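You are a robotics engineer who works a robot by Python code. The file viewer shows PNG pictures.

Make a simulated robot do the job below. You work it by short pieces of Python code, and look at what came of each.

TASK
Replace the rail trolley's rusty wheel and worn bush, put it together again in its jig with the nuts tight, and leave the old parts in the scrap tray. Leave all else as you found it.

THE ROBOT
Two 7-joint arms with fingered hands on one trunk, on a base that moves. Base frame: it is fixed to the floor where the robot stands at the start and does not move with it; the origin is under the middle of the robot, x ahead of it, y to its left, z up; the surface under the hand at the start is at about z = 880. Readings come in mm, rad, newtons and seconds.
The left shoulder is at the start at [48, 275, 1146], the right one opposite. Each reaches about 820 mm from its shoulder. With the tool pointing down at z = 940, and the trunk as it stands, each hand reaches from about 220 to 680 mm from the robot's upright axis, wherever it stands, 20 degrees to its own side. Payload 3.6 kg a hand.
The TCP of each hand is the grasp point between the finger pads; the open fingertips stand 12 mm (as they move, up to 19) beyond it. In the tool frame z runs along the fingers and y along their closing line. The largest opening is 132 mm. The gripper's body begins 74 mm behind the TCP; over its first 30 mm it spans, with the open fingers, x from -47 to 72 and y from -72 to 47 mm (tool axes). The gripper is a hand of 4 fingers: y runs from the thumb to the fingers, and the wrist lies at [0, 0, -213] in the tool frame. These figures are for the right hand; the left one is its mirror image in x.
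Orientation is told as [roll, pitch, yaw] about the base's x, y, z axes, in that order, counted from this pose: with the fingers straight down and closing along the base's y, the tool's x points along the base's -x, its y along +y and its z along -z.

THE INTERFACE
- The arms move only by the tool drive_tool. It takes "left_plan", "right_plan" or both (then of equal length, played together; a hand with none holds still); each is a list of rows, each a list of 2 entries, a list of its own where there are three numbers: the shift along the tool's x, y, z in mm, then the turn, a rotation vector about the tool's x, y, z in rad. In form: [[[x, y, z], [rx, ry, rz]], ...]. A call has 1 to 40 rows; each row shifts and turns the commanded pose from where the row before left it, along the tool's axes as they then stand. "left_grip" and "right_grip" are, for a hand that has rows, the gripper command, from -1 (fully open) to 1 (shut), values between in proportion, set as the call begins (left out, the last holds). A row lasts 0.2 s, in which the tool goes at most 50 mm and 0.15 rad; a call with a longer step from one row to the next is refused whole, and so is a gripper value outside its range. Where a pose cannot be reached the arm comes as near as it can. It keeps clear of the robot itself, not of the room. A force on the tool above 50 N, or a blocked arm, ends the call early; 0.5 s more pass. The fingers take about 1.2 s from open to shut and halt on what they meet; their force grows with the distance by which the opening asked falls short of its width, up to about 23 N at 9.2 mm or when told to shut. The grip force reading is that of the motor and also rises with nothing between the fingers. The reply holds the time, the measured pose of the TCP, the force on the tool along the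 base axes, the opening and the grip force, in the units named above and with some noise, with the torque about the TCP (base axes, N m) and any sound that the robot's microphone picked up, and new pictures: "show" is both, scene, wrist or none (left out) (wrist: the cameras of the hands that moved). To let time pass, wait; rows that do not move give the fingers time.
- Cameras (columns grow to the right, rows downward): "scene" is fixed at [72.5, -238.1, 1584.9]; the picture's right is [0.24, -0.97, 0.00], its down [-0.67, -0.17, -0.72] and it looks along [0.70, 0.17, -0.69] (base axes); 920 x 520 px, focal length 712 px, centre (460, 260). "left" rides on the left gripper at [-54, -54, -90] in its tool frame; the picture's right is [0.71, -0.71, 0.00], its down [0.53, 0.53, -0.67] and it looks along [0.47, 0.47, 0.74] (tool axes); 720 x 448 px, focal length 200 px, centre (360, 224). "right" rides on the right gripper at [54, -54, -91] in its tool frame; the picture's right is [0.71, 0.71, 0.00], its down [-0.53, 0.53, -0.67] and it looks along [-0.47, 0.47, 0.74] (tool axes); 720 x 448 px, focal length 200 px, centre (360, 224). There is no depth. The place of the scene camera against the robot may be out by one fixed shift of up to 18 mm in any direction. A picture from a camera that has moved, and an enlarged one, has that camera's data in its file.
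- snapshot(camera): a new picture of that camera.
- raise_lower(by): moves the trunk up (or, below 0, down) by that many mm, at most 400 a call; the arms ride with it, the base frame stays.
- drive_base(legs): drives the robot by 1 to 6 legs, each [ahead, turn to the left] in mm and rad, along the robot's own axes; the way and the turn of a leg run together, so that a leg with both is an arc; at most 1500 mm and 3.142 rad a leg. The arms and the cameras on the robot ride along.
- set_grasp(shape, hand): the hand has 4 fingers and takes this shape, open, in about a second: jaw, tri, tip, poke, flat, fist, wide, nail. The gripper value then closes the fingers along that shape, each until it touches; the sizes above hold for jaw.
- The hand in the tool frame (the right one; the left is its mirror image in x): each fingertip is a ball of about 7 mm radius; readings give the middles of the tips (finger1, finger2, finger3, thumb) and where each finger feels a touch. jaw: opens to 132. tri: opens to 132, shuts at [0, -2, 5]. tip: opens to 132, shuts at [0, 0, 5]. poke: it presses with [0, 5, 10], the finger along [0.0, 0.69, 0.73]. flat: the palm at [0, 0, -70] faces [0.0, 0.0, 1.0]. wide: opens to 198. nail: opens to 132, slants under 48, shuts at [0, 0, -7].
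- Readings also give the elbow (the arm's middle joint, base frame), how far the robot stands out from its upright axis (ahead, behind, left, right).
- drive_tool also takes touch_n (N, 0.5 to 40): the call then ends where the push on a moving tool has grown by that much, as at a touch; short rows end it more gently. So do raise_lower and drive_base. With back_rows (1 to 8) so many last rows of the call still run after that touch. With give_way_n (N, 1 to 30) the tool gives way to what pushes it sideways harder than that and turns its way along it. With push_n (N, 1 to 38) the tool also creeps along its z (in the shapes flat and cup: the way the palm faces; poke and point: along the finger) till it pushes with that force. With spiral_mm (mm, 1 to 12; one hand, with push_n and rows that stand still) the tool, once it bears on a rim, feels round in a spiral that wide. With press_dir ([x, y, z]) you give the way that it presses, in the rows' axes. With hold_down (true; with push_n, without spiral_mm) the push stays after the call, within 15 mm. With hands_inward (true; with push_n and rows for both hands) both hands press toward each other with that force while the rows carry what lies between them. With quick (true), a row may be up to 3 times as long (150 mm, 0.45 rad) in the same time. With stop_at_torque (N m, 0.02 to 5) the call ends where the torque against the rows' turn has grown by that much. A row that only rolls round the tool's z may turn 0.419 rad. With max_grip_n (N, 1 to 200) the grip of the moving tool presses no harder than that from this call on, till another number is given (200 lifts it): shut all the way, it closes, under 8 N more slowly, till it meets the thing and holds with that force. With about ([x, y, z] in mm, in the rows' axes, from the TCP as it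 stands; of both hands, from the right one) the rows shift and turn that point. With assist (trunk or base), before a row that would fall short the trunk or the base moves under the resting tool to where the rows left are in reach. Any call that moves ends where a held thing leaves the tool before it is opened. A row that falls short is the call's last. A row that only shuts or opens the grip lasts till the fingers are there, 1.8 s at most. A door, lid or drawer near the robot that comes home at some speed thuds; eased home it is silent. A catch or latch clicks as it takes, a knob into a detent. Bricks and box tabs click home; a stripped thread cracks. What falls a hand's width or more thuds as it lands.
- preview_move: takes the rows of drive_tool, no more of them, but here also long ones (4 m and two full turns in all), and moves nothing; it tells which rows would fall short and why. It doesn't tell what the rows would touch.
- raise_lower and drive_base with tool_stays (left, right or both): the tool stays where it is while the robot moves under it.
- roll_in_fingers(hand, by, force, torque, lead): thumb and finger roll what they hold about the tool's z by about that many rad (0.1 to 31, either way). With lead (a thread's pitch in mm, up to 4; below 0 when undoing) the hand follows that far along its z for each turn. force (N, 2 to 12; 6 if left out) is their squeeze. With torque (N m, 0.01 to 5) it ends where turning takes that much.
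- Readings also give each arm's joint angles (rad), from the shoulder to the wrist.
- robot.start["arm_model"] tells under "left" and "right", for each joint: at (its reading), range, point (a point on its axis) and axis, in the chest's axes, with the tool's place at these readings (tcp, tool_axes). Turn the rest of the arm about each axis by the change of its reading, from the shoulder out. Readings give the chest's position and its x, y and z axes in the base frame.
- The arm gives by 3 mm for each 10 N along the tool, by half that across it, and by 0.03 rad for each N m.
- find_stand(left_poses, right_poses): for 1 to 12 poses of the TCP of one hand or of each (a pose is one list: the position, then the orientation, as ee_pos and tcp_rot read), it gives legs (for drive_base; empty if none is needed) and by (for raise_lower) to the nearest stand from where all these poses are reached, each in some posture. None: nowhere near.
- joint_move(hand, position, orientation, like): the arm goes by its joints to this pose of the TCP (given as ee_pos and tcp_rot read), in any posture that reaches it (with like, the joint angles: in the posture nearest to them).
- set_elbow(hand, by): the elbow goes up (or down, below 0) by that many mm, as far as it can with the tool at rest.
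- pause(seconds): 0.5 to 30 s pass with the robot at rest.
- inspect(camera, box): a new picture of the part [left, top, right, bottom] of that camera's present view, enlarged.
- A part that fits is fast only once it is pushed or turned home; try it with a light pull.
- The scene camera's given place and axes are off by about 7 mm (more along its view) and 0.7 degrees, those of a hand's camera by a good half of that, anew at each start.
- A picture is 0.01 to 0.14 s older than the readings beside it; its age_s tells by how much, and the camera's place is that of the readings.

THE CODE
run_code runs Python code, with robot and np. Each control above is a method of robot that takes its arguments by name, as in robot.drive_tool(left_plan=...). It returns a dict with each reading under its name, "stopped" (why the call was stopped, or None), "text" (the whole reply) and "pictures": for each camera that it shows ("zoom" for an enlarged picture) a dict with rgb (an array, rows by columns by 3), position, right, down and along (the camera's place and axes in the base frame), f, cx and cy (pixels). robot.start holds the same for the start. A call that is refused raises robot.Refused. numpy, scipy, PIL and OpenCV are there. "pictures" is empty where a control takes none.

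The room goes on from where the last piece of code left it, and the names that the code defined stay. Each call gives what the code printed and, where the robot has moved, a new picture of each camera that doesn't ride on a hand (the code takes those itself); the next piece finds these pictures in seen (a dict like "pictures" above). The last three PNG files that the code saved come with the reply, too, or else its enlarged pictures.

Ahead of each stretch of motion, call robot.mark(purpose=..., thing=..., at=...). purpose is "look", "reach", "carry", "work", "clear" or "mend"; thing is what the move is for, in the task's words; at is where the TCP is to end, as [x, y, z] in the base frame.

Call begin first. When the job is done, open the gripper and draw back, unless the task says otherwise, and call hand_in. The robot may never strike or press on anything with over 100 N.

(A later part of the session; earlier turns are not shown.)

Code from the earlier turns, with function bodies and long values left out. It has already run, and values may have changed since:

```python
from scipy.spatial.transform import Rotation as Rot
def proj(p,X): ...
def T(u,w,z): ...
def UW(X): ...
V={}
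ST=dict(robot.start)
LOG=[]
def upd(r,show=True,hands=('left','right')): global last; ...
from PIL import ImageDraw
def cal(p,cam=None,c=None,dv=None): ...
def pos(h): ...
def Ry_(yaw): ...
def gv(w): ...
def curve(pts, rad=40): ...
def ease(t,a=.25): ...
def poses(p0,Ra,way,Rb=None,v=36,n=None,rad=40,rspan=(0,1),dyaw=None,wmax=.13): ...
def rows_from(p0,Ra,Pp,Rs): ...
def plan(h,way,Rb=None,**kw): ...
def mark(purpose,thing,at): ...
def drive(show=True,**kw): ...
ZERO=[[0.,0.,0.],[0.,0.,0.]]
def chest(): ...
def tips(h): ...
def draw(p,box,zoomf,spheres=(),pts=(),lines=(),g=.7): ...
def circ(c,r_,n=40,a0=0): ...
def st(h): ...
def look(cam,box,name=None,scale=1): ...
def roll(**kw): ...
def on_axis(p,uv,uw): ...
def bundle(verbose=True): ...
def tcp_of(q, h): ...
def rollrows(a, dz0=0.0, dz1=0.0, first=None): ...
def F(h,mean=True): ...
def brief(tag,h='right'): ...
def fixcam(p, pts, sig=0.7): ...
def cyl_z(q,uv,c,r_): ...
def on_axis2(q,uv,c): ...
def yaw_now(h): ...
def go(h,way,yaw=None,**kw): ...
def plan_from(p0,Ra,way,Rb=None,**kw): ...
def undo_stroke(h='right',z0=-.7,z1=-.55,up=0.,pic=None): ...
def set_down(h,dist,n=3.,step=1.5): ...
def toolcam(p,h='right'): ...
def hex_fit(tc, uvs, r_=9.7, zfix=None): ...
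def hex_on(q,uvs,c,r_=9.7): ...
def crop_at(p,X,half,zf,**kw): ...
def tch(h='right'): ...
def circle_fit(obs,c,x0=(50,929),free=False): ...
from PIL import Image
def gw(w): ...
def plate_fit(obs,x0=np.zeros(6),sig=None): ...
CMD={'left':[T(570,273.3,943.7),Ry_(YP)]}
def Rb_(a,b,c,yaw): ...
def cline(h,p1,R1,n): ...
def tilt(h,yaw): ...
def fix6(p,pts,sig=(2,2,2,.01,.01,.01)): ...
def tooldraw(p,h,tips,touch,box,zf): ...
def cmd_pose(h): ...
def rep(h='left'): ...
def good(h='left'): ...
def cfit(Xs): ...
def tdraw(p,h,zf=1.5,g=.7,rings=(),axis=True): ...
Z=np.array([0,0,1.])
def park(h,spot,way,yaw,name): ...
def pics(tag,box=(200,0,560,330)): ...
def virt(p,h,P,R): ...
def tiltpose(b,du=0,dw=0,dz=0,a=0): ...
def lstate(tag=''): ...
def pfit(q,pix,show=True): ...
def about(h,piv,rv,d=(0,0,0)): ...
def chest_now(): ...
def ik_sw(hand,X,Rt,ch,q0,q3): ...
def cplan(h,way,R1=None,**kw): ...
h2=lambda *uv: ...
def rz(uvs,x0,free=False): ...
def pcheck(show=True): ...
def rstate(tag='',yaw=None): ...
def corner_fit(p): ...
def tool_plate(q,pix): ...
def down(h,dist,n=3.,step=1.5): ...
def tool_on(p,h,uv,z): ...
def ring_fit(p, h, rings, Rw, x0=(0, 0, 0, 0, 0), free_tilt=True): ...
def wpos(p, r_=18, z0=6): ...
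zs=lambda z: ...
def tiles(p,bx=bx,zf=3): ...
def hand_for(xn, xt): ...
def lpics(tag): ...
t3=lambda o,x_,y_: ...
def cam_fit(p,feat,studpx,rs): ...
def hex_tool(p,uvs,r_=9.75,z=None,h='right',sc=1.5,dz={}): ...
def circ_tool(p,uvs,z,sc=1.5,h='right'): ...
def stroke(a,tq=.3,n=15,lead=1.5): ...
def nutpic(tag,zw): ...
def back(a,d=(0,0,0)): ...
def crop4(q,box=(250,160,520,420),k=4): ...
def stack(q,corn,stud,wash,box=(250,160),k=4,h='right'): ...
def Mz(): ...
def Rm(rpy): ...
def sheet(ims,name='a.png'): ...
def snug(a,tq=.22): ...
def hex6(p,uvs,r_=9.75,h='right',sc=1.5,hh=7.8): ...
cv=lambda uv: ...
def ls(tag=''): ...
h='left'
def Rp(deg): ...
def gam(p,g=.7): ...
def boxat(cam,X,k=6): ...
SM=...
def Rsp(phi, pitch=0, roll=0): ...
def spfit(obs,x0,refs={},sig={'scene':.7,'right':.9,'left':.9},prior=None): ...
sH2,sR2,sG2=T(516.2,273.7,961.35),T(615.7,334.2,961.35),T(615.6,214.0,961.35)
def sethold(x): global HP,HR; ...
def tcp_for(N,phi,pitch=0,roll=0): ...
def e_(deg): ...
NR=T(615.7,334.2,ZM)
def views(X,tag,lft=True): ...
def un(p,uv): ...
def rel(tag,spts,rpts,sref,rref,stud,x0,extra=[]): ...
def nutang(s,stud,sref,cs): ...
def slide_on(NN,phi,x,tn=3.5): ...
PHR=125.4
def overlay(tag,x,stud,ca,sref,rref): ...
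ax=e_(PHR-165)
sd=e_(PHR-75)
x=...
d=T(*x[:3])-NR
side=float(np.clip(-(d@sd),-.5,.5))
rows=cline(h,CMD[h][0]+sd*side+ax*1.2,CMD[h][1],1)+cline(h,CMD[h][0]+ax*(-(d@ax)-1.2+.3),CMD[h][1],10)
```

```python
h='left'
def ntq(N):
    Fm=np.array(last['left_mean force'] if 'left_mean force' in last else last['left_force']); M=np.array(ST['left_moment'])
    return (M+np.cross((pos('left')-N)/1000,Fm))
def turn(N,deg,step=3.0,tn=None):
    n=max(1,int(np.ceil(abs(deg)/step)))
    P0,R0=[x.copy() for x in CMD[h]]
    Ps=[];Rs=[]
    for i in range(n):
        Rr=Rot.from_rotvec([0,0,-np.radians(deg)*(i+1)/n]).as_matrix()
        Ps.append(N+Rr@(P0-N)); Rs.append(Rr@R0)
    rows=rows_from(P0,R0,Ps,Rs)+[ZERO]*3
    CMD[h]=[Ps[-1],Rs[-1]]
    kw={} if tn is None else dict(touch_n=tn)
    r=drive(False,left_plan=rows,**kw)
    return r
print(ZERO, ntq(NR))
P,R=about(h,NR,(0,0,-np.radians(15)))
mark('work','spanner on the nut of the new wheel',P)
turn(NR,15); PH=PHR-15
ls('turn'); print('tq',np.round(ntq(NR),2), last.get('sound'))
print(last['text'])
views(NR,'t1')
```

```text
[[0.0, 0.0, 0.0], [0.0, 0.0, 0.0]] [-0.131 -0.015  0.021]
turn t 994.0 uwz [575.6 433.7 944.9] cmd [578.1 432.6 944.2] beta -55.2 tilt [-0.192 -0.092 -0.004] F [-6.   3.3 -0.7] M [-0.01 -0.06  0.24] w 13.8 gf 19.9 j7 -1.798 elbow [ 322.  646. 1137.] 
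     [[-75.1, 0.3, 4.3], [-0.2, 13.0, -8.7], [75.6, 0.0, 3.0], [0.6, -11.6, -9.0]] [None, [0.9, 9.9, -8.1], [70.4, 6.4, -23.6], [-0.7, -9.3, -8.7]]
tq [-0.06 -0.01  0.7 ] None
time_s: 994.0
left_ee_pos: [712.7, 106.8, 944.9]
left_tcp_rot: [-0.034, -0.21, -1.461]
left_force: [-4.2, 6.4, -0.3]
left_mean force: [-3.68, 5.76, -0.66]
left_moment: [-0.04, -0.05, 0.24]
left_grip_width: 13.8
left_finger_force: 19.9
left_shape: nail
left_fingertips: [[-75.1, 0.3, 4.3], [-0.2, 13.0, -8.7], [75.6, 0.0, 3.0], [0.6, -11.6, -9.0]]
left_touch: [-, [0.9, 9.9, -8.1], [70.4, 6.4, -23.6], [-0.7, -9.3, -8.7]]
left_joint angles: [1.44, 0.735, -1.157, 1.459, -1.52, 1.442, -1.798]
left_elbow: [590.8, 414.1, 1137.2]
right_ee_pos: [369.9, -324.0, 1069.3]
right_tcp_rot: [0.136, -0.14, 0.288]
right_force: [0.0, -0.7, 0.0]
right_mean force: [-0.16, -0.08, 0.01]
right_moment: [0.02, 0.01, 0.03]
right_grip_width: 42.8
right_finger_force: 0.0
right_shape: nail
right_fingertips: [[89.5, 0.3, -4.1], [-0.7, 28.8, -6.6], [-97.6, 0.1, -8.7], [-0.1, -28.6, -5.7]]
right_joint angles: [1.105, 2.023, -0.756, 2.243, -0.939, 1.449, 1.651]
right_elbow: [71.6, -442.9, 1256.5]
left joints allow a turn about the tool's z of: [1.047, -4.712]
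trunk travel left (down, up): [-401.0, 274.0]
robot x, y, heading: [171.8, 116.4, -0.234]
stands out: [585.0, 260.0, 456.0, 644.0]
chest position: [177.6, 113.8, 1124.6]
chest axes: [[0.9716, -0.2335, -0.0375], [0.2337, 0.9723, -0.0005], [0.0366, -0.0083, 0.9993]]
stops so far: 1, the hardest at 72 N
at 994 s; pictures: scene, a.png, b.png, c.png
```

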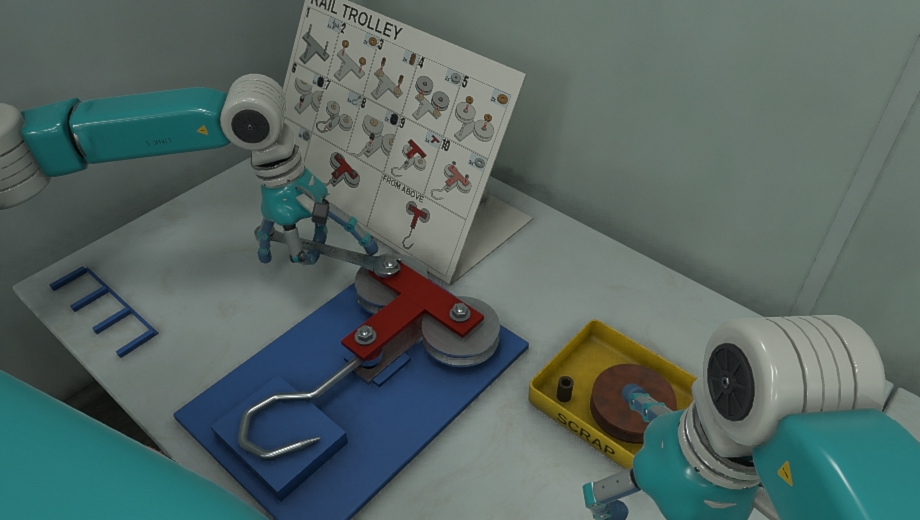

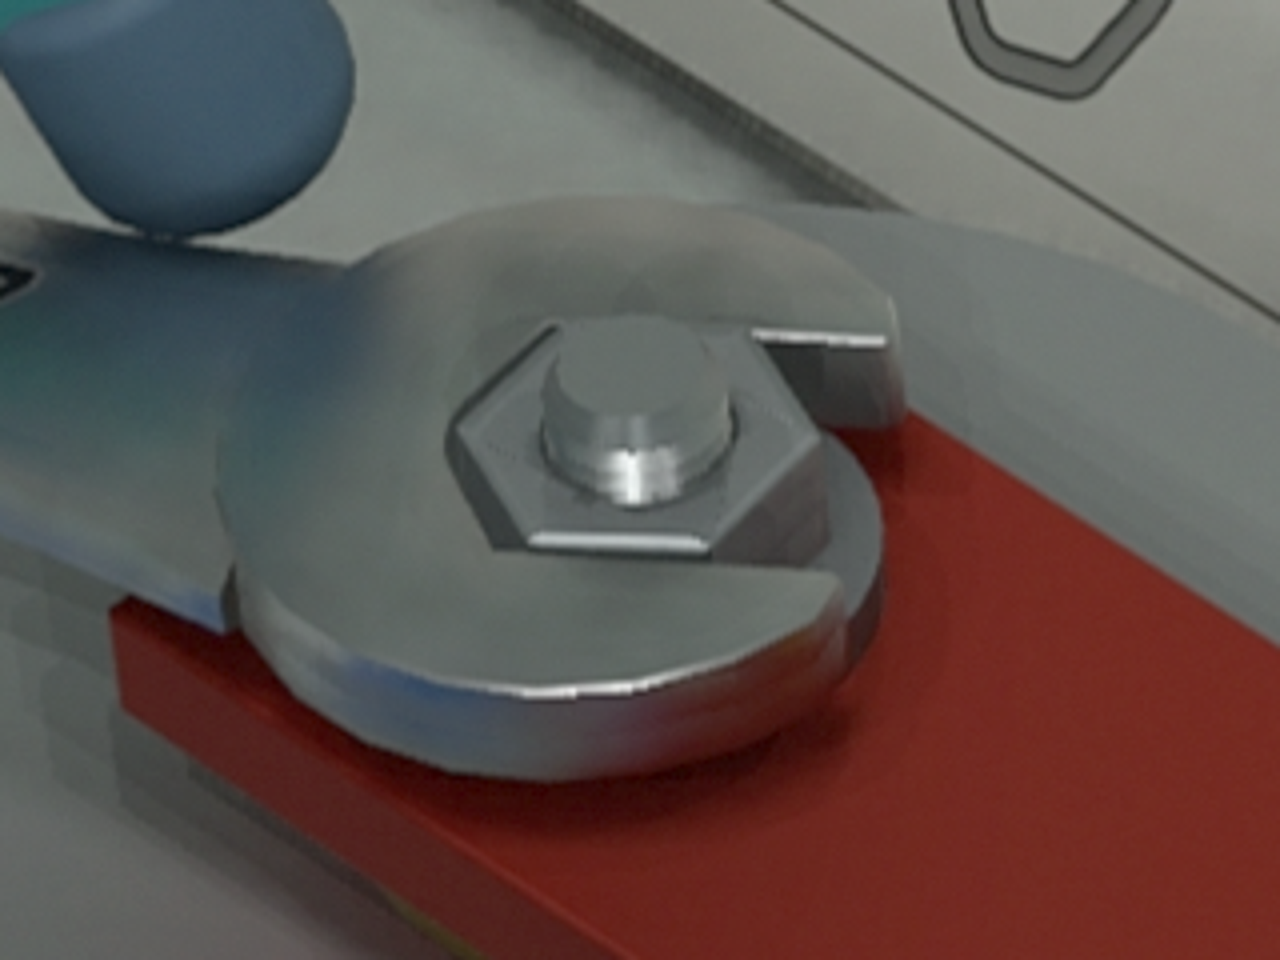

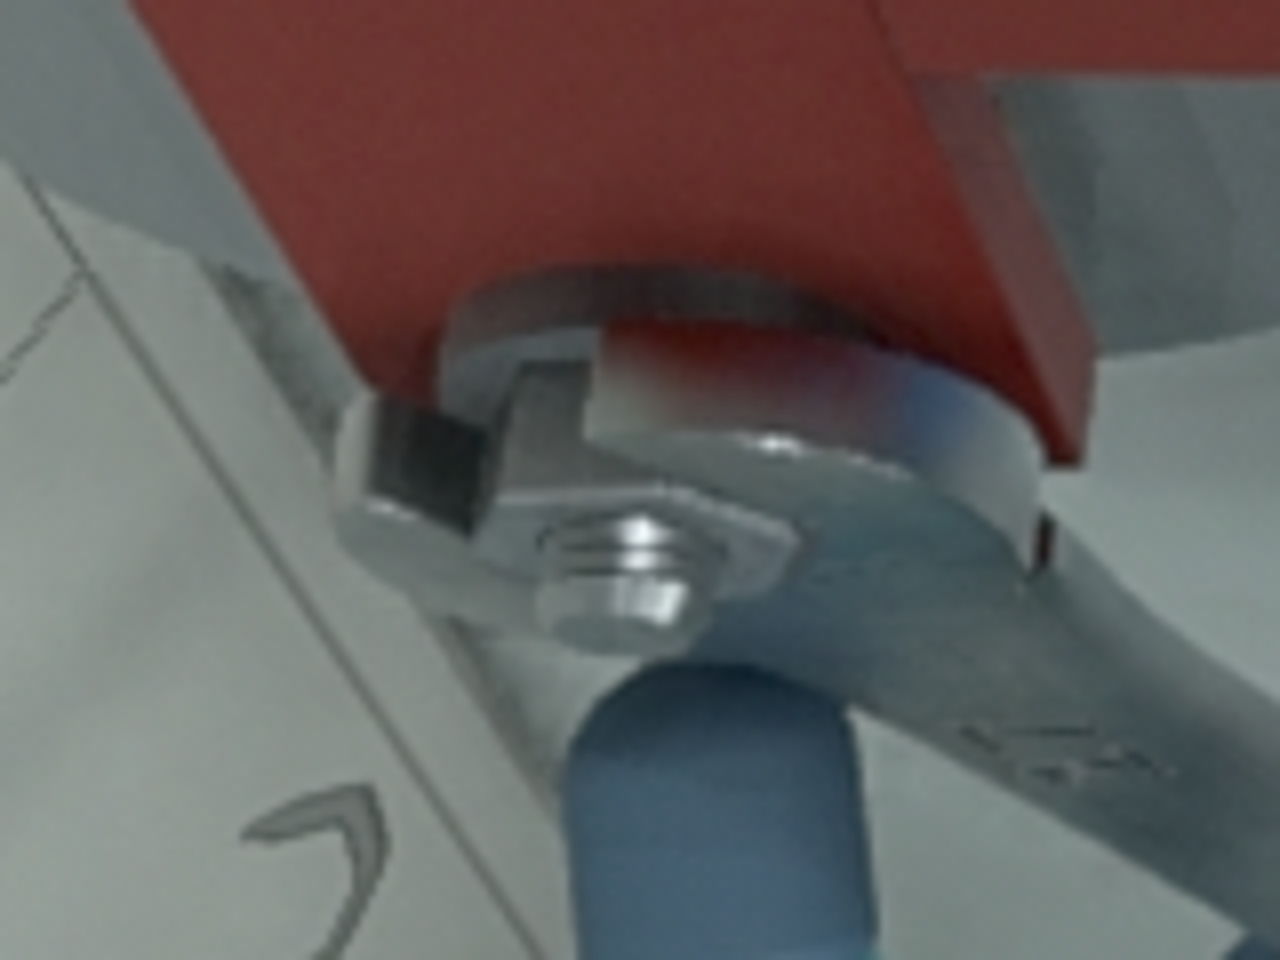

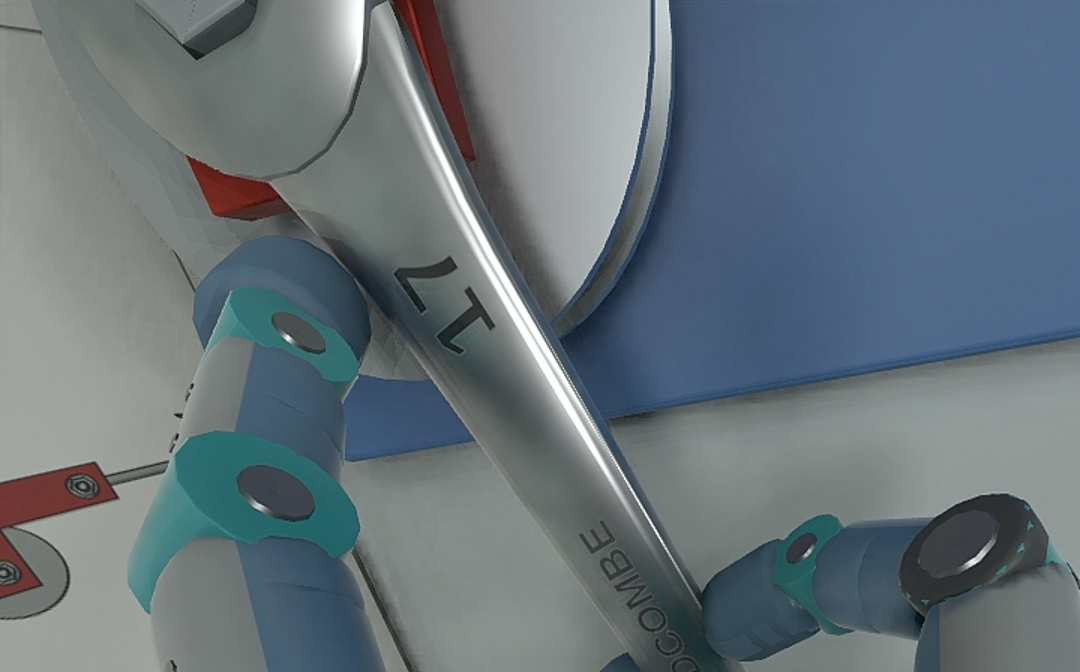

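```python
P,R=about(h,NR,(0,0,-np.radians(15)))
mark('work','spanner on the nut of the new wheel',P)
turn(NR,15); PH-=15
ls('turn'); print('PH',PH,'tq',np.round(ntq(NR),2), [l for l in last['text'].split('\n') if 'sound' in l or 'hear' in l])
views(NR,'t2')
```

```text
turn t 995.7 uwz [600.9 439.4 944.6] cmd [604.9 439.  944.2] beta -69.6 tilt [-0.211 -0.039 -0.004] F [-7.1  3.7  0.1] M [-0.06 -0.09  0.33] w 13.8 gf 20.3 j7 -2.187 elbow [ 340.  623. 1135.] 
     [[-75.1, 0.3, 4.3], [-0.2, 13.0, -8.7], [76.1, -0.1, 3.5], [0.6, -11.6, -9.0]] [None, [0.4, 10.2, -8.7], [70.4, 5.0, -23.9], [-1.2, -8.8, -8.4]]
PH 95.4 tq [-0.03 -0.02  1.02] []
at 996 s; pictures: scene, a.png, b.png, c.png
```

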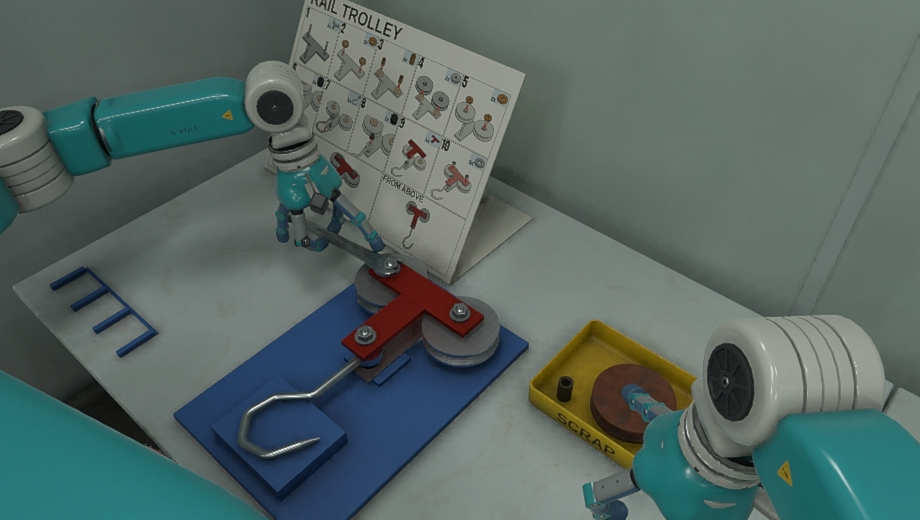

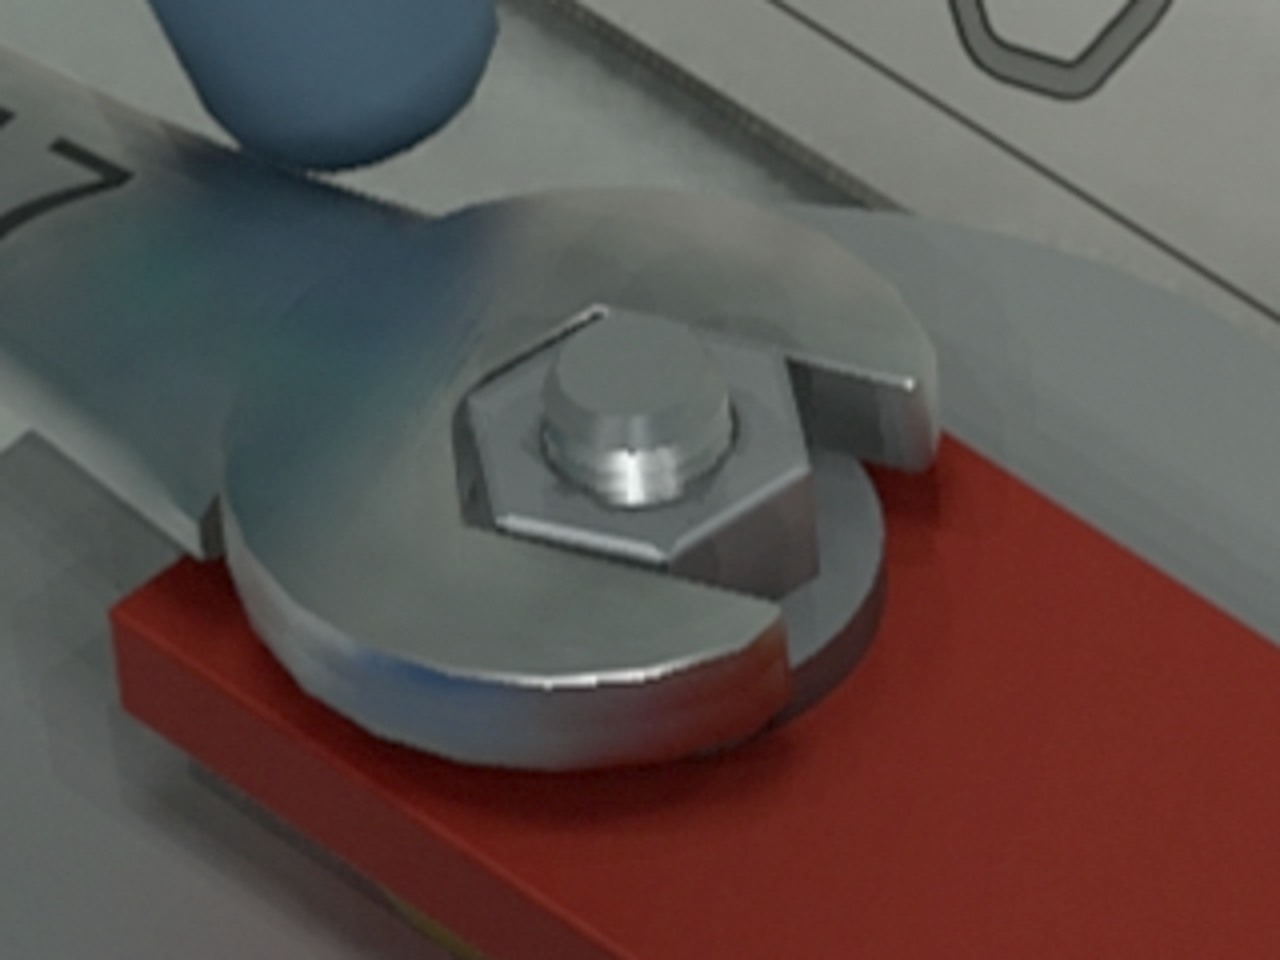

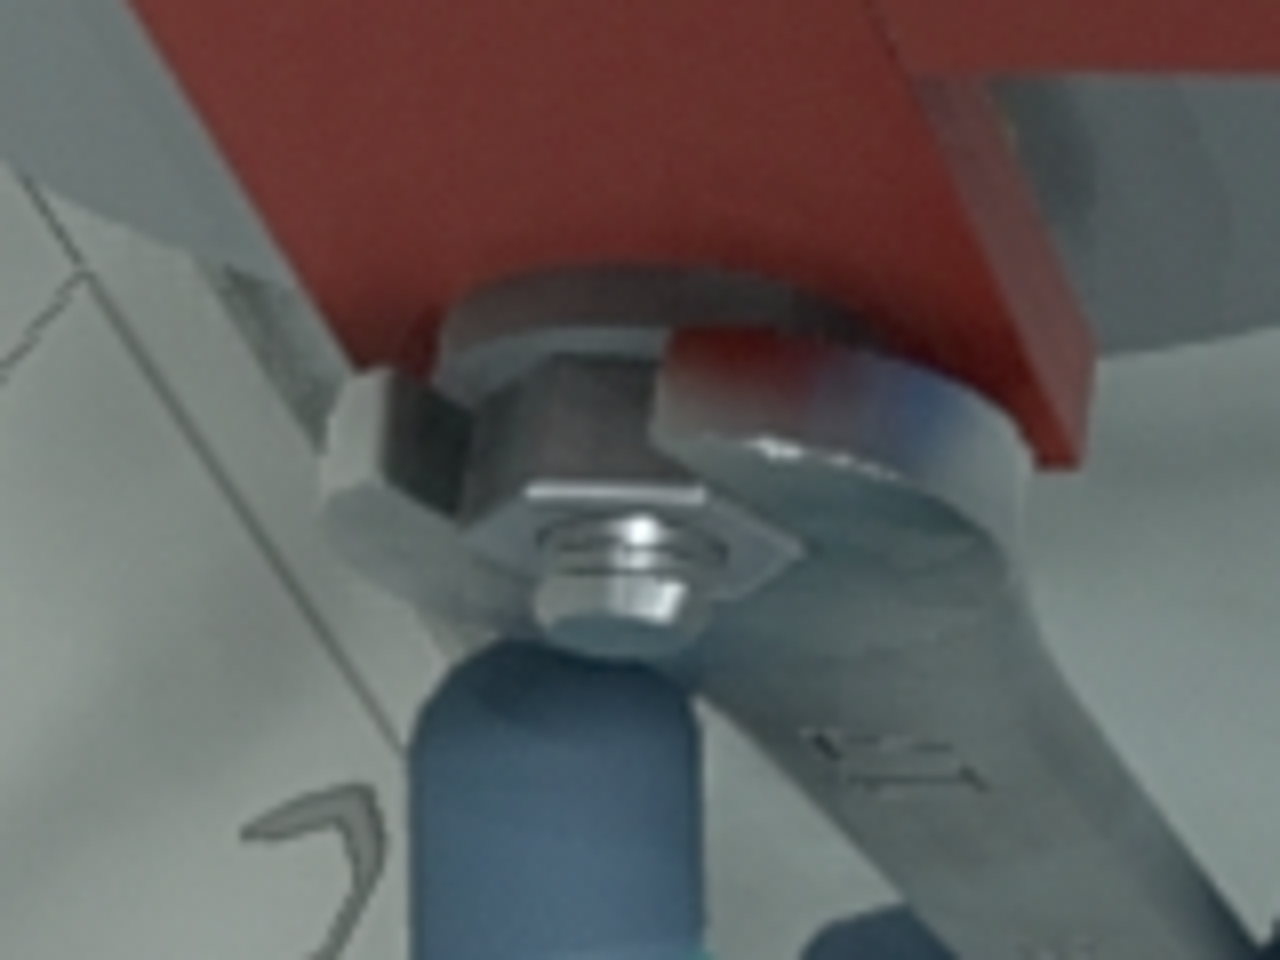

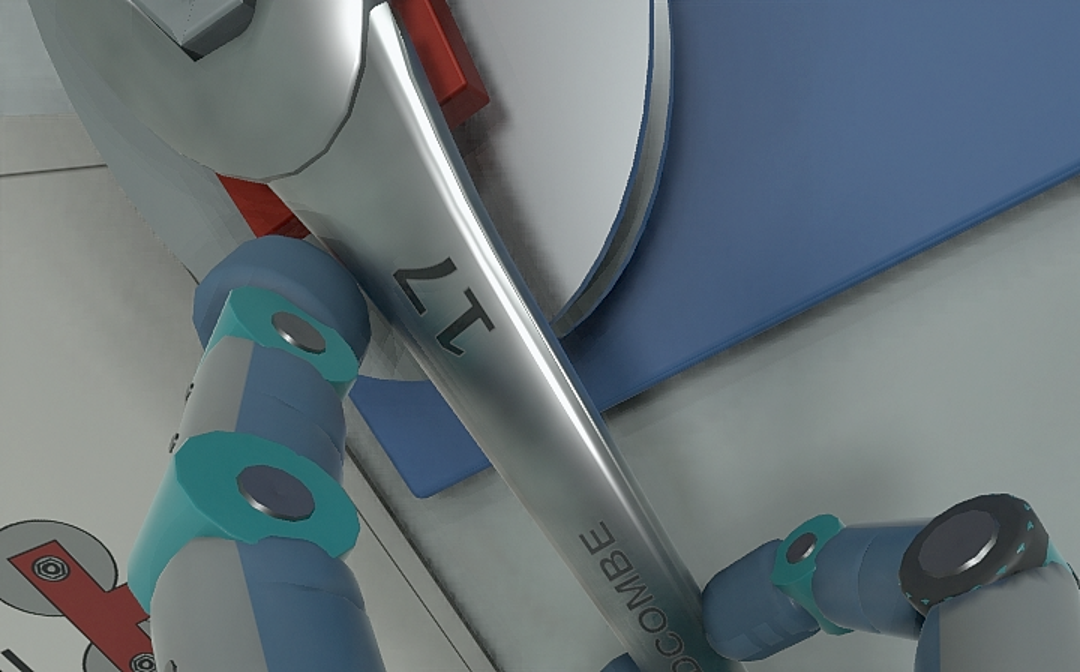

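```python
for i,l in enumerate(LOG):
    t=l.get('text','')
    if 'roll' in t and l['time_s']<200:
        ln=[x for x in t.split('\n') if ('roll' in x or 'stop' in x.lower()) and 'stops so far' not in x]
        print(i,l['time_s'],l.get('right_moment'),l.get('left_moment'),ln)
import os
print(sorted(os.listdir('.'))[:80])
p=robot.start['pictures']['scene']
from PIL import Image
Image.fromarray(p['rgb']).save('a.png')
```

```text
15 87.5 [0.0, 0.03, -0.02] [0.01, 0.01, -0.02] ['fingers rolled: -17.104']
['.link', '.mark', '.new', '.shown', 'a.png', 'b.png', 'c.png', 'l.png', 'now.json', 'pics', 'printed.txt', 'r.png', 's.png', 'vl.png', 'vr.png', 'z.png', 'z1.png', 'z2.png', 'z3.png']
at 996 s; pictures: a.png
```

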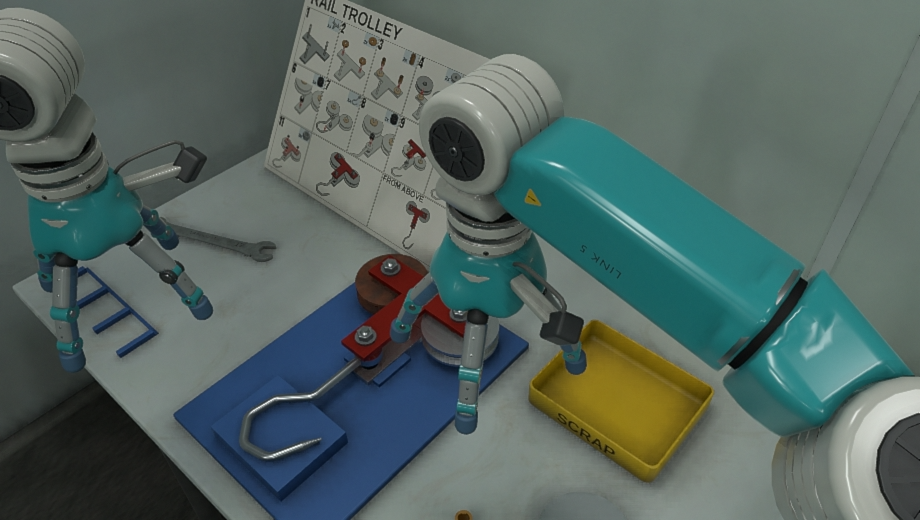

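```python
for i,l in enumerate(LOG[:70]):
    t=l.get('text','')
    ln=[x for x in t.split('\n') if not x.startswith(('left_','right_','time_s','stands out','chest','trunk','robot x','left joints','right joints'))]
    print(i,l['time_s'],'R',np.round(UW(np.array(l['right_ee_pos']))),l['right_tcp_rot'][2],l.get('right_moment'),l['right_grip_width'],l['right_shape'],'L',l.get('left_moment'),ln)
```

```text
0 5.6 R [ 577.  130. 1136.] -0.236 [0.04, 0.0, 0.01] 132.0 jaw L [0.03, 0.01, -0.02] []
1 6.5 R [ 577.  129. 1135.] -0.236 [0.03, 0.02, 0.01] 132.1 nail L [0.02, 0.04, 0.02] []
2 11.6 R [ 515.  275. 1003.] 0.545 [0.03, 0.01, 0.0] 31.3 nail L [0.01, -0.03, 0.02] []
3 12.9 R [516. 272. 960.] 0.553 [0.04, 0.03, -0.03] 31.3 nail L [0.02, 0.0, 0.02] []
4 15.7 R [515. 271. 945.] 0.553 [0.0, 0.0, -0.01] 31.9 nail L [0.03, 0.01, 0.05] ["stopped in row 11 (right hand): the force on the tool changed by as much as was asked; the commanded pose now lies on the row's line, as far along as the tool got"]
5 16.5 R [516. 272. 949.] 0.553 [-0.03, 0.01, 0.02] 31.7 nail L [0.01, -0.01, 0.02] []
6 18.4 R [516. 272. 949.] 0.555 [-0.01, -0.02, 0.07] 15.6 nail L [0.01, 0.04, 0.01] []
7 19.9 R [517. 274. 953.] 0.552 [-0.04, 0.0, 0.03] 24.8 nail L [0.05, 0.02, 0.01] []
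8 21.2 R [517. 273. 953.] 0.552 [-0.04, 0.01, 0.05] 11.9 nail L [0.0, -0.04, 0.01] []
9 22.0 R [517. 274. 953.] 0.603 [-0.01, -0.01, -0.04] 11.7 nail L [0.02, 0.03, 0.0] []
10 22.7 R [517. 274. 953.] 0.653 [0.02, 0.01, -0.03] 11.7 nail L [0.02, 0.0, 0.0] []
11 23.4 R [517. 274. 953.] 0.697 [0.01, -0.01, -0.02] 11.7 nail L [0.05, 0.0, 0.01] []
12 24.0 R [517. 274. 953.] 0.749 [-0.01, -0.03, -0.05] 11.7 nail L [-0.03, -0.02, -0.04] []
13 24.6 R [517. 274. 953.] 0.792 [0.05, -0.02, -0.04] 11.7 nail L [-0.01, 0.0, -0.01] []
14 25.3 R [517. 274. 953.] 0.849 [-0.05, 0.0, -0.03] 11.7 nail L [-0.02, 0.01, 0.0] []
15 87.5 R [516. 272. 962.] -0.89 [0.0, 0.03, -0.02] 20.6 nail L [0.01, 0.01, -0.02] ['fingers rolled: -17.104', 'strokes: 7']
16 91.5 R [516. 272. 957.] 0.157 [-0.04, 0.0, -0.03] 24.6 nail L [-0.01, -0.01, 0.0] []
17 95.8 R [515. 274. 958.] -0.883 [0.02, 0.01, -0.02] 11.8 nail L [-0.02, 0.01, 0.01] []
18 100.1 R [515. 273. 957.] 0.158 [-0.03, 0.01, -0.02] 25.8 nail L [0.0, 0.02, -0.02] []
19 104.0 R [516. 274. 958.] -0.889 [0.01, -0.05, 0.0] 10.8 nail L [0.01, -0.01, 0.0] []
20 108.3 R [515. 274. 958.] 0.154 [0.01, 0.0, 0.01] 24.9 nail L [0.0, 0.0, -0.02] []
21 112.7 R [516. 273. 961.] -0.887 [0.02, 0.02, -0.03] 12.6 nail L [-0.01, -0.05, 0.02] []
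22 117.0 R [515. 273. 959.] 0.155 [-0.01, 0.01, 0.0] 25.0 nail L [0.05, 0.01, 0.01] []
23 120.9 R [515. 274. 962.] -0.888 [0.03, 0.03, 0.01] 10.2 nail L [-0.01, 0.02, -0.02] []
24 125.1 R [516. 274. 962.] 0.162 [-0.04, 0.02, -0.04] 24.7 nail L [-0.01, 0.02, -0.01] []
25 129.3 R [514. 273. 964.] -0.879 [0.0, 0.02, -0.01] 9.9 nail L [-0.01, -0.03, 0.0] []
26 133.7 R [516. 274. 957.] 0.163 [-0.03, -0.03, -0.06] 23.9 nail L [0.01, 0.02, 0.03] []
27 137.8 R [516. 273. 958.] -0.885 [-0.01, -0.02, 0.01] 12.0 nail L [-0.01, 0.03, 0.0] []
28 139.0 R [515. 274. 961.] -0.885 [-0.01, 0.01, 0.02] 11.9 nail L [-0.01, 0.02, -0.02] []
29 139.8 R [515. 274. 970.] -0.888 [0.0, -0.02, -0.02] 11.9 nail L [0.0, 0.02, 0.0] []
30 145.9 R [462. 180. 907.] 2.647 [0.0, -0.01, -0.05] 12.0 nail L [-0.01, -0.01, 0.0] []
31 147.0 R [463. 182. 905.] 2.647 [0.0, -0.01, -0.03] 12.1 nail L [0.02, 0.01, 0.01] []
32 148.6 R [462. 182. 901.] 2.648 [-0.04, -0.04, 0.0] 12.1 nail L [0.04, 0.01, -0.01] ["stopped in row 5 (right hand): the force on the tool changed by as much as was asked; the commanded pose now lies on the row's line, as far along as the tool got"]
33 150.2 R [463. 182. 900.] 2.648 [-0.04, -0.02, 0.01] 12.1 nail L [0.02, 0.0, 0.01] ["stopped in row 6 (right hand): the force on the tool changed by as much as was asked; the commanded pose now lies on the row's line, as far along as the tool got"]
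34 152.5 R [463. 182. 900.] 2.648 [-0.03, -0.01, 0.02] 13.2 nail L [-0.01, 0.01, 0.0] []
35 153.7 R [463. 182. 903.] 2.648 [-0.02, -0.01, -0.05] 13.3 nail L [0.02, 0.03, -0.03] []
36 154.4 R [463. 181. 902.] 2.648 [-0.02, -0.02, 0.0] 12.9 nail L [0.0, 0.0, 0.03] []
37 155.5 R [463. 182. 900.] 2.648 [-0.02, -0.02, -0.03] 24.6 nail L [0.02, 0.04, 0.0] []
38 161.3 R [ 615.  214. 1000.] 0.029 [0.0, 0.02, -0.01] 24.6 nail L [0.01, -0.01, 0.04] []
39 162.2 R [ 615.  214. 1000.] 0.029 [0.0, 0.01, -0.01] 128.9 jaw L [-0.01, 0.02, 0.04] []
40 164.3 R [615. 212. 959.] 0.022 [0.02, -0.03, 0.0] 34.0 jaw L [-0.01, -0.01, 0.0] []
41 165.2 R [614. 213. 961.] 0.022 [-0.01, 0.01, 0.0] 25.5 jaw L [0.01, 0.01, -0.02] []
42 169.0 R [616. 216. 962.] -1.022 [0.0, 0.06, 0.0] 25.1 jaw L [-0.02, -0.01, -0.01] []
43 173.4 R [615. 214. 959.] 0.021 [0.0, 0.02, 0.01] 31.7 jaw L [0.03, 0.0, -0.01] []
44 176.8 R [616. 214. 962.] -1.024 [0.05, -0.12, -0.04] 12.3 jaw L [0.01, -0.01, -0.01] []
45 180.9 R [614. 213. 962.] 0.022 [0.03, 0.0, 0.02] 33.9 jaw L [-0.01, 0.01, -0.02] []
46 184.9 R [615. 214. 963.] -1.028 [0.05, 0.0, 0.0] 12.6 jaw L [-0.01, 0.02, 0.0] []
47 189.1 R [617. 214. 963.] 0.02 [0.0, 0.0, 0.01] 33.0 jaw L [0.01, 0.0, -0.02] []
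48 193.1 R [615. 214. 964.] -1.025 [-0.03, 0.04, 0.0] 14.2 jaw L [0.03, -0.01, 0.01] []
49 197.4 R [616. 214. 965.] 0.024 [-0.01, -0.01, -0.01] 33.6 jaw L [-0.02, 0.0, -0.01] []
50 201.5 R [614. 213. 967.] -1.028 [0.04, -0.04, 0.02] 12.3 jaw L [0.0, 0.01, 0.01] []
51 205.8 R [614. 213. 967.] 0.019 [-0.02, -0.02, -0.01] 34.0 jaw L [0.02, 0.04, -0.04] []
52 209.9 R [616. 212. 968.] -1.02 [0.01, -0.02, -0.06] 13.1 jaw L [0.01, 0.02, 0.02] []
53 211.0 R [616. 214. 972.] -1.025 [0.01, 0.02, 0.02] 12.9 jaw L [0.0, 0.04, 0.01] []
54 215.5 R [510. 182. 911.] -2.853 [-0.02, -0.01, -0.01] 11.9 jaw L [-0.02, 0.0, 0.0] []
55 217.3 R [510. 182. 904.] -2.853 [0.01, 0.01, -0.01] 13.0 jaw L [0.01, 0.0, 0.02] ["stopped in row 6 (right hand): the force on the tool changed by as much as was asked; the commanded pose now lies on the row's line, as far along as the tool got"]
56 218.8 R [509. 182. 904.] -2.853 [-0.01, -0.01, 0.01] 36.2 jaw L [-0.01, 0.0, -0.02] []
57 227.6 R [616. 333. 992.] -0.238 [-0.03, 0.01, 0.0] 34.8 jaw L [-0.04, -0.01, 0.0] []
58 229.2 R [615. 333. 962.] -0.233 [-0.02, -0.01, 0.0] 34.8 jaw L [0.0, -0.01, -0.01] []
59 233.4 R [617. 334. 970.] -1.279 [0.02, -0.02, -0.08] 9.5 jaw L [-0.02, 0.0, -0.01] []
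60 237.4 R [615. 332. 961.] -0.231 [0.05, 0.01, -0.02] 32.4 jaw L [0.02, 0.01, 0.0] []
61 238.7 R [614. 331. 962.] -0.231 [-0.02, -0.03, -0.03] 12.0 jaw L [-0.01, -0.05, 0.02] []
62 241.9 R [615. 335. 969.] -1.284 [-0.01, 0.03, -0.02] 11.7 jaw L [0.02, 0.0, -0.03] []
63 245.6 R [616. 333. 975.] -0.24 [-0.02, -0.01, 0.0] 34.0 jaw L [-0.01, 0.0, -0.01] []
64 246.9 R [614. 333. 958.] -0.234 [0.01, -0.01, -0.04] 34.0 jaw L [0.01, 0.01, 0.0] []
65 248.2 R [615. 333. 961.] -0.234 [0.02, -0.02, 0.02] 19.1 jaw L [-0.01, 0.0, 0.02] []
66 249.8 R [614. 334. 967.] 1.503 [0.02, -0.03, -0.04] 17.5 jaw L [-0.03, -0.02, -0.01] []
67 250.8 R [614. 334. 978.] 1.509 [-0.02, 0.01, -0.02] 58.2 jaw L [0.02, 0.03, -0.02] []
68 251.7 R [614. 333. 978.] 1.509 [0.01, -0.01, 0.01] 127.1 nail L [0.01, 0.02, 0.03] []
69 255.1 R [617. 334. 953.] 1.453 [-0.02, -0.01, 0.02] 24.5 nail L [0.02, -0.01, 0.01] []
at 996 s; pictures: none, as the robot has not moved
```

```python
P,R=about(h,NR,(0,0,-np.radians(20)))
mark('work','spanner on the nut of the new wheel',P)
turn(NR,20); PH-=20
ls('turn'); print('PH',PH,'tq',np.round(ntq(NR),2), [x for x in last['text'].split('\n') if not x.startswith(('left','right','time_s','stands out','chest','trunk','robot x'))])
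views(NR,'t3')
```

```text
turn t 997.8 uwz [637.8 438.5 945.8] cmd [641.4 436.4 944.2] beta -89.6 tilt [-0.219  0.031 -0.004] F [-9.3  5.1 -0.9] M [-0.04 -0.14  0.47] w 13.3 gf 19.7 j7 -2.749 elbow [ 366.  562. 1138.] 
     [[-75.1, 0.3, 4.3], [-0.2, 13.0, -8.7], [74.3, 0.3, 3.9], [-0.2, -12.9, -8.0]] [None, [1.3, 9.1, -7.6], [70.7, 5.0, -23.3], [-1.5, -7.9, -7.2]]
PH 75.4 tq [-0.11  0.    1.55] ['stops so far: 1, the hardest at 72 N']
at 998 s; pictures: scene, a.png, b.png, c.png
```

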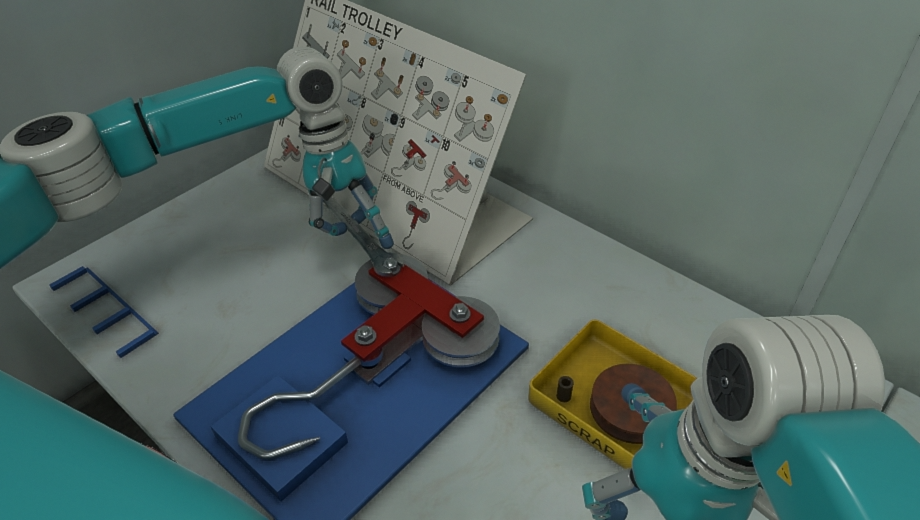

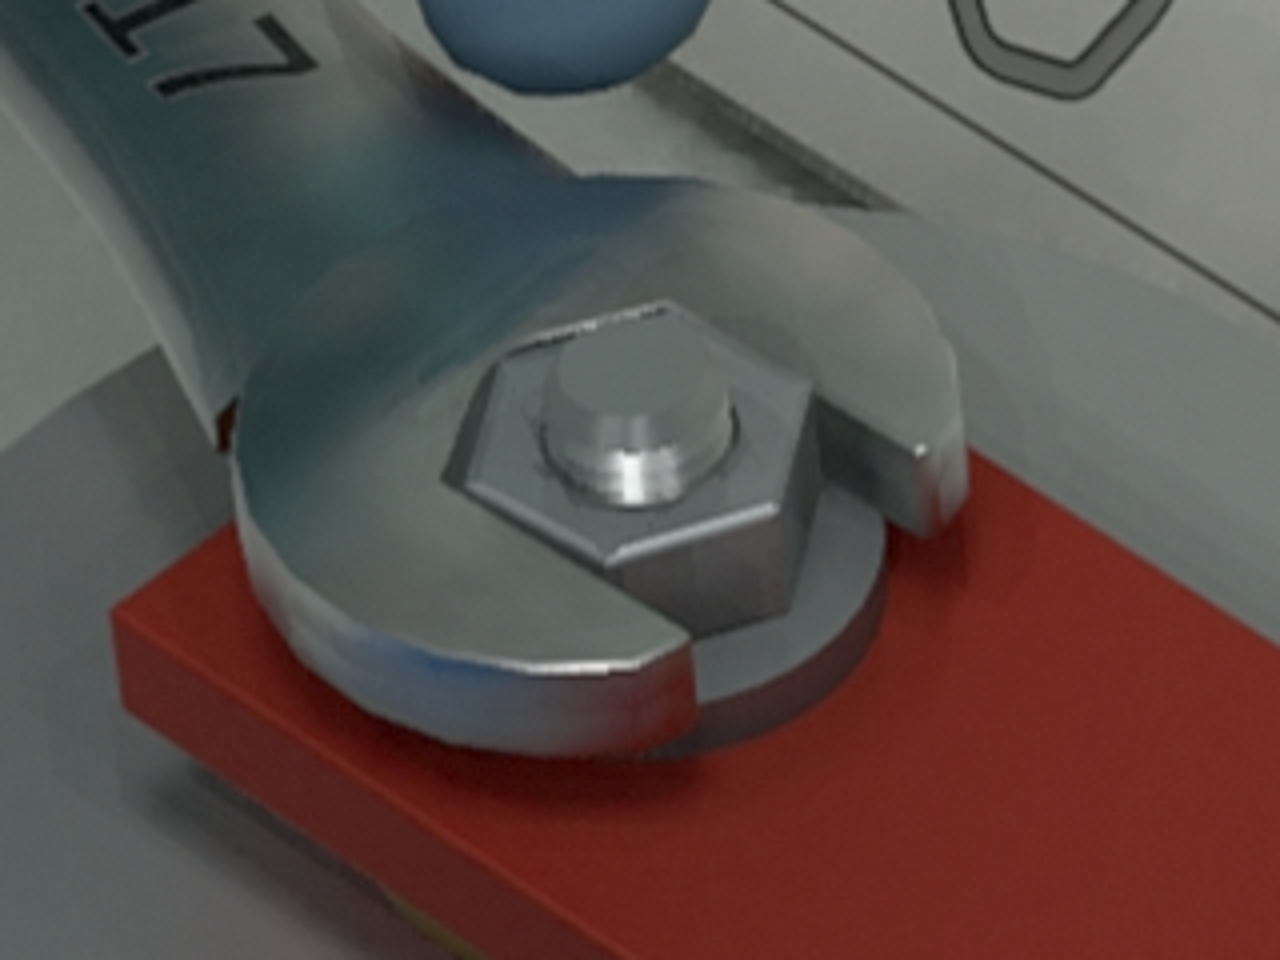

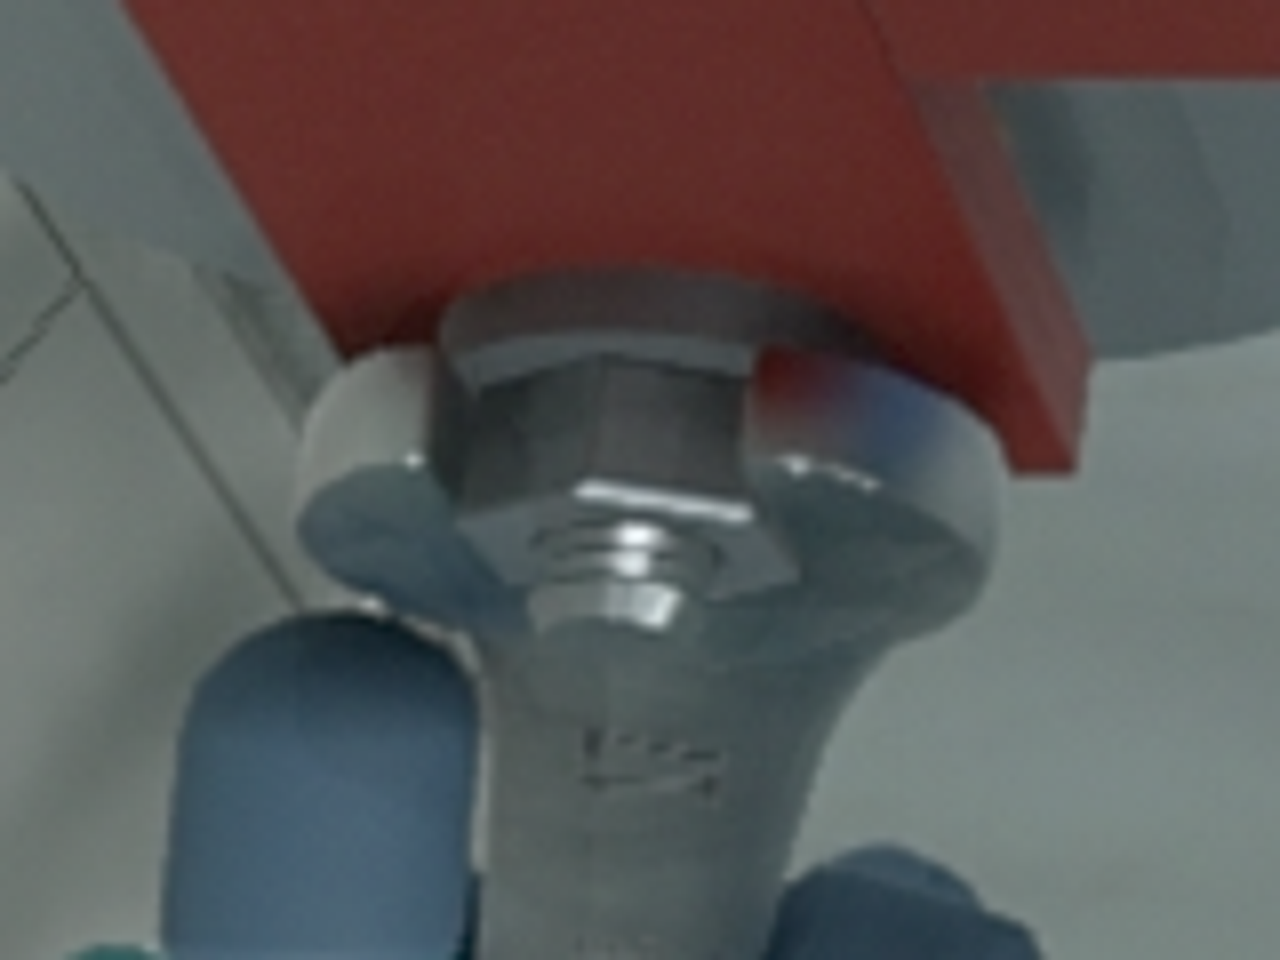

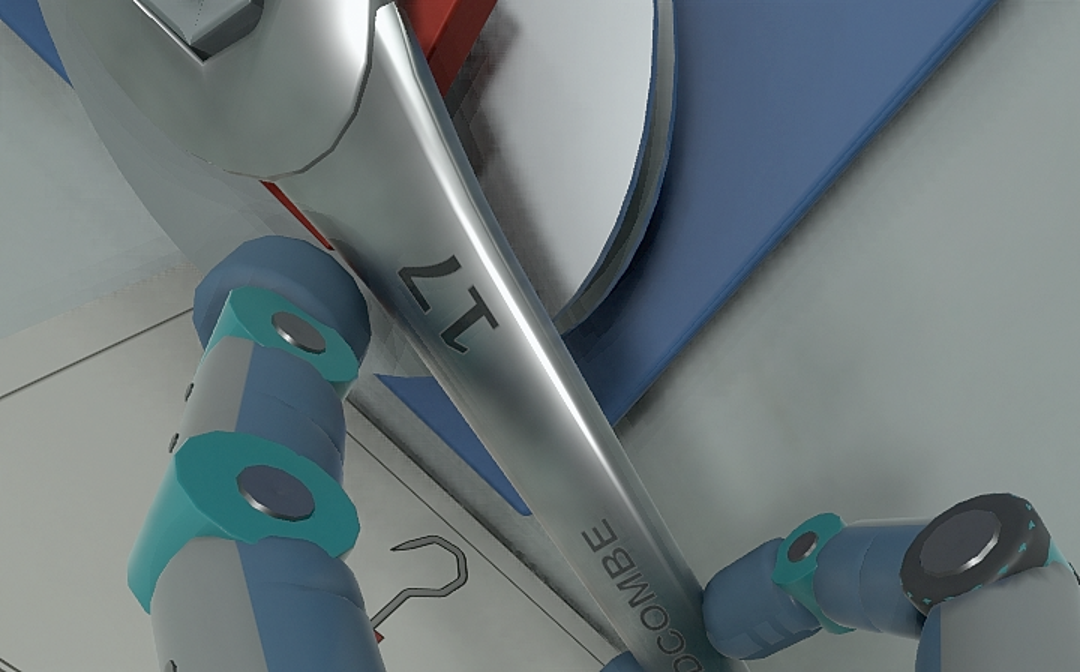

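```python
p=look('scene',[262,118,372,208]); gam(p).resize((1320,1080),Image.BICUBIC).save('a.png')
print(SM)
```

```text
{'sf': array([-6.992,  7.154,  3.35 ]), 'sn': array([-2.475, -9.693,  3.35 ]), 'tf': array([10.879, 11.946,  3.35 ]), 'tn': array([15.396, -4.901,  3.35 ]), 'ring': array([-182.5,   -0.3,    6. ]), 'sfb': array([-6.992,  7.154, -3.35 ]), 'snb': array([-2.475, -9.693, -3.35 ]), 'tfb': array([10.879, 11.946, -3.35 ]), 'tnb': array([15.396, -4.901, -3.35 ])}
at 998 s; pictures: a.png
```

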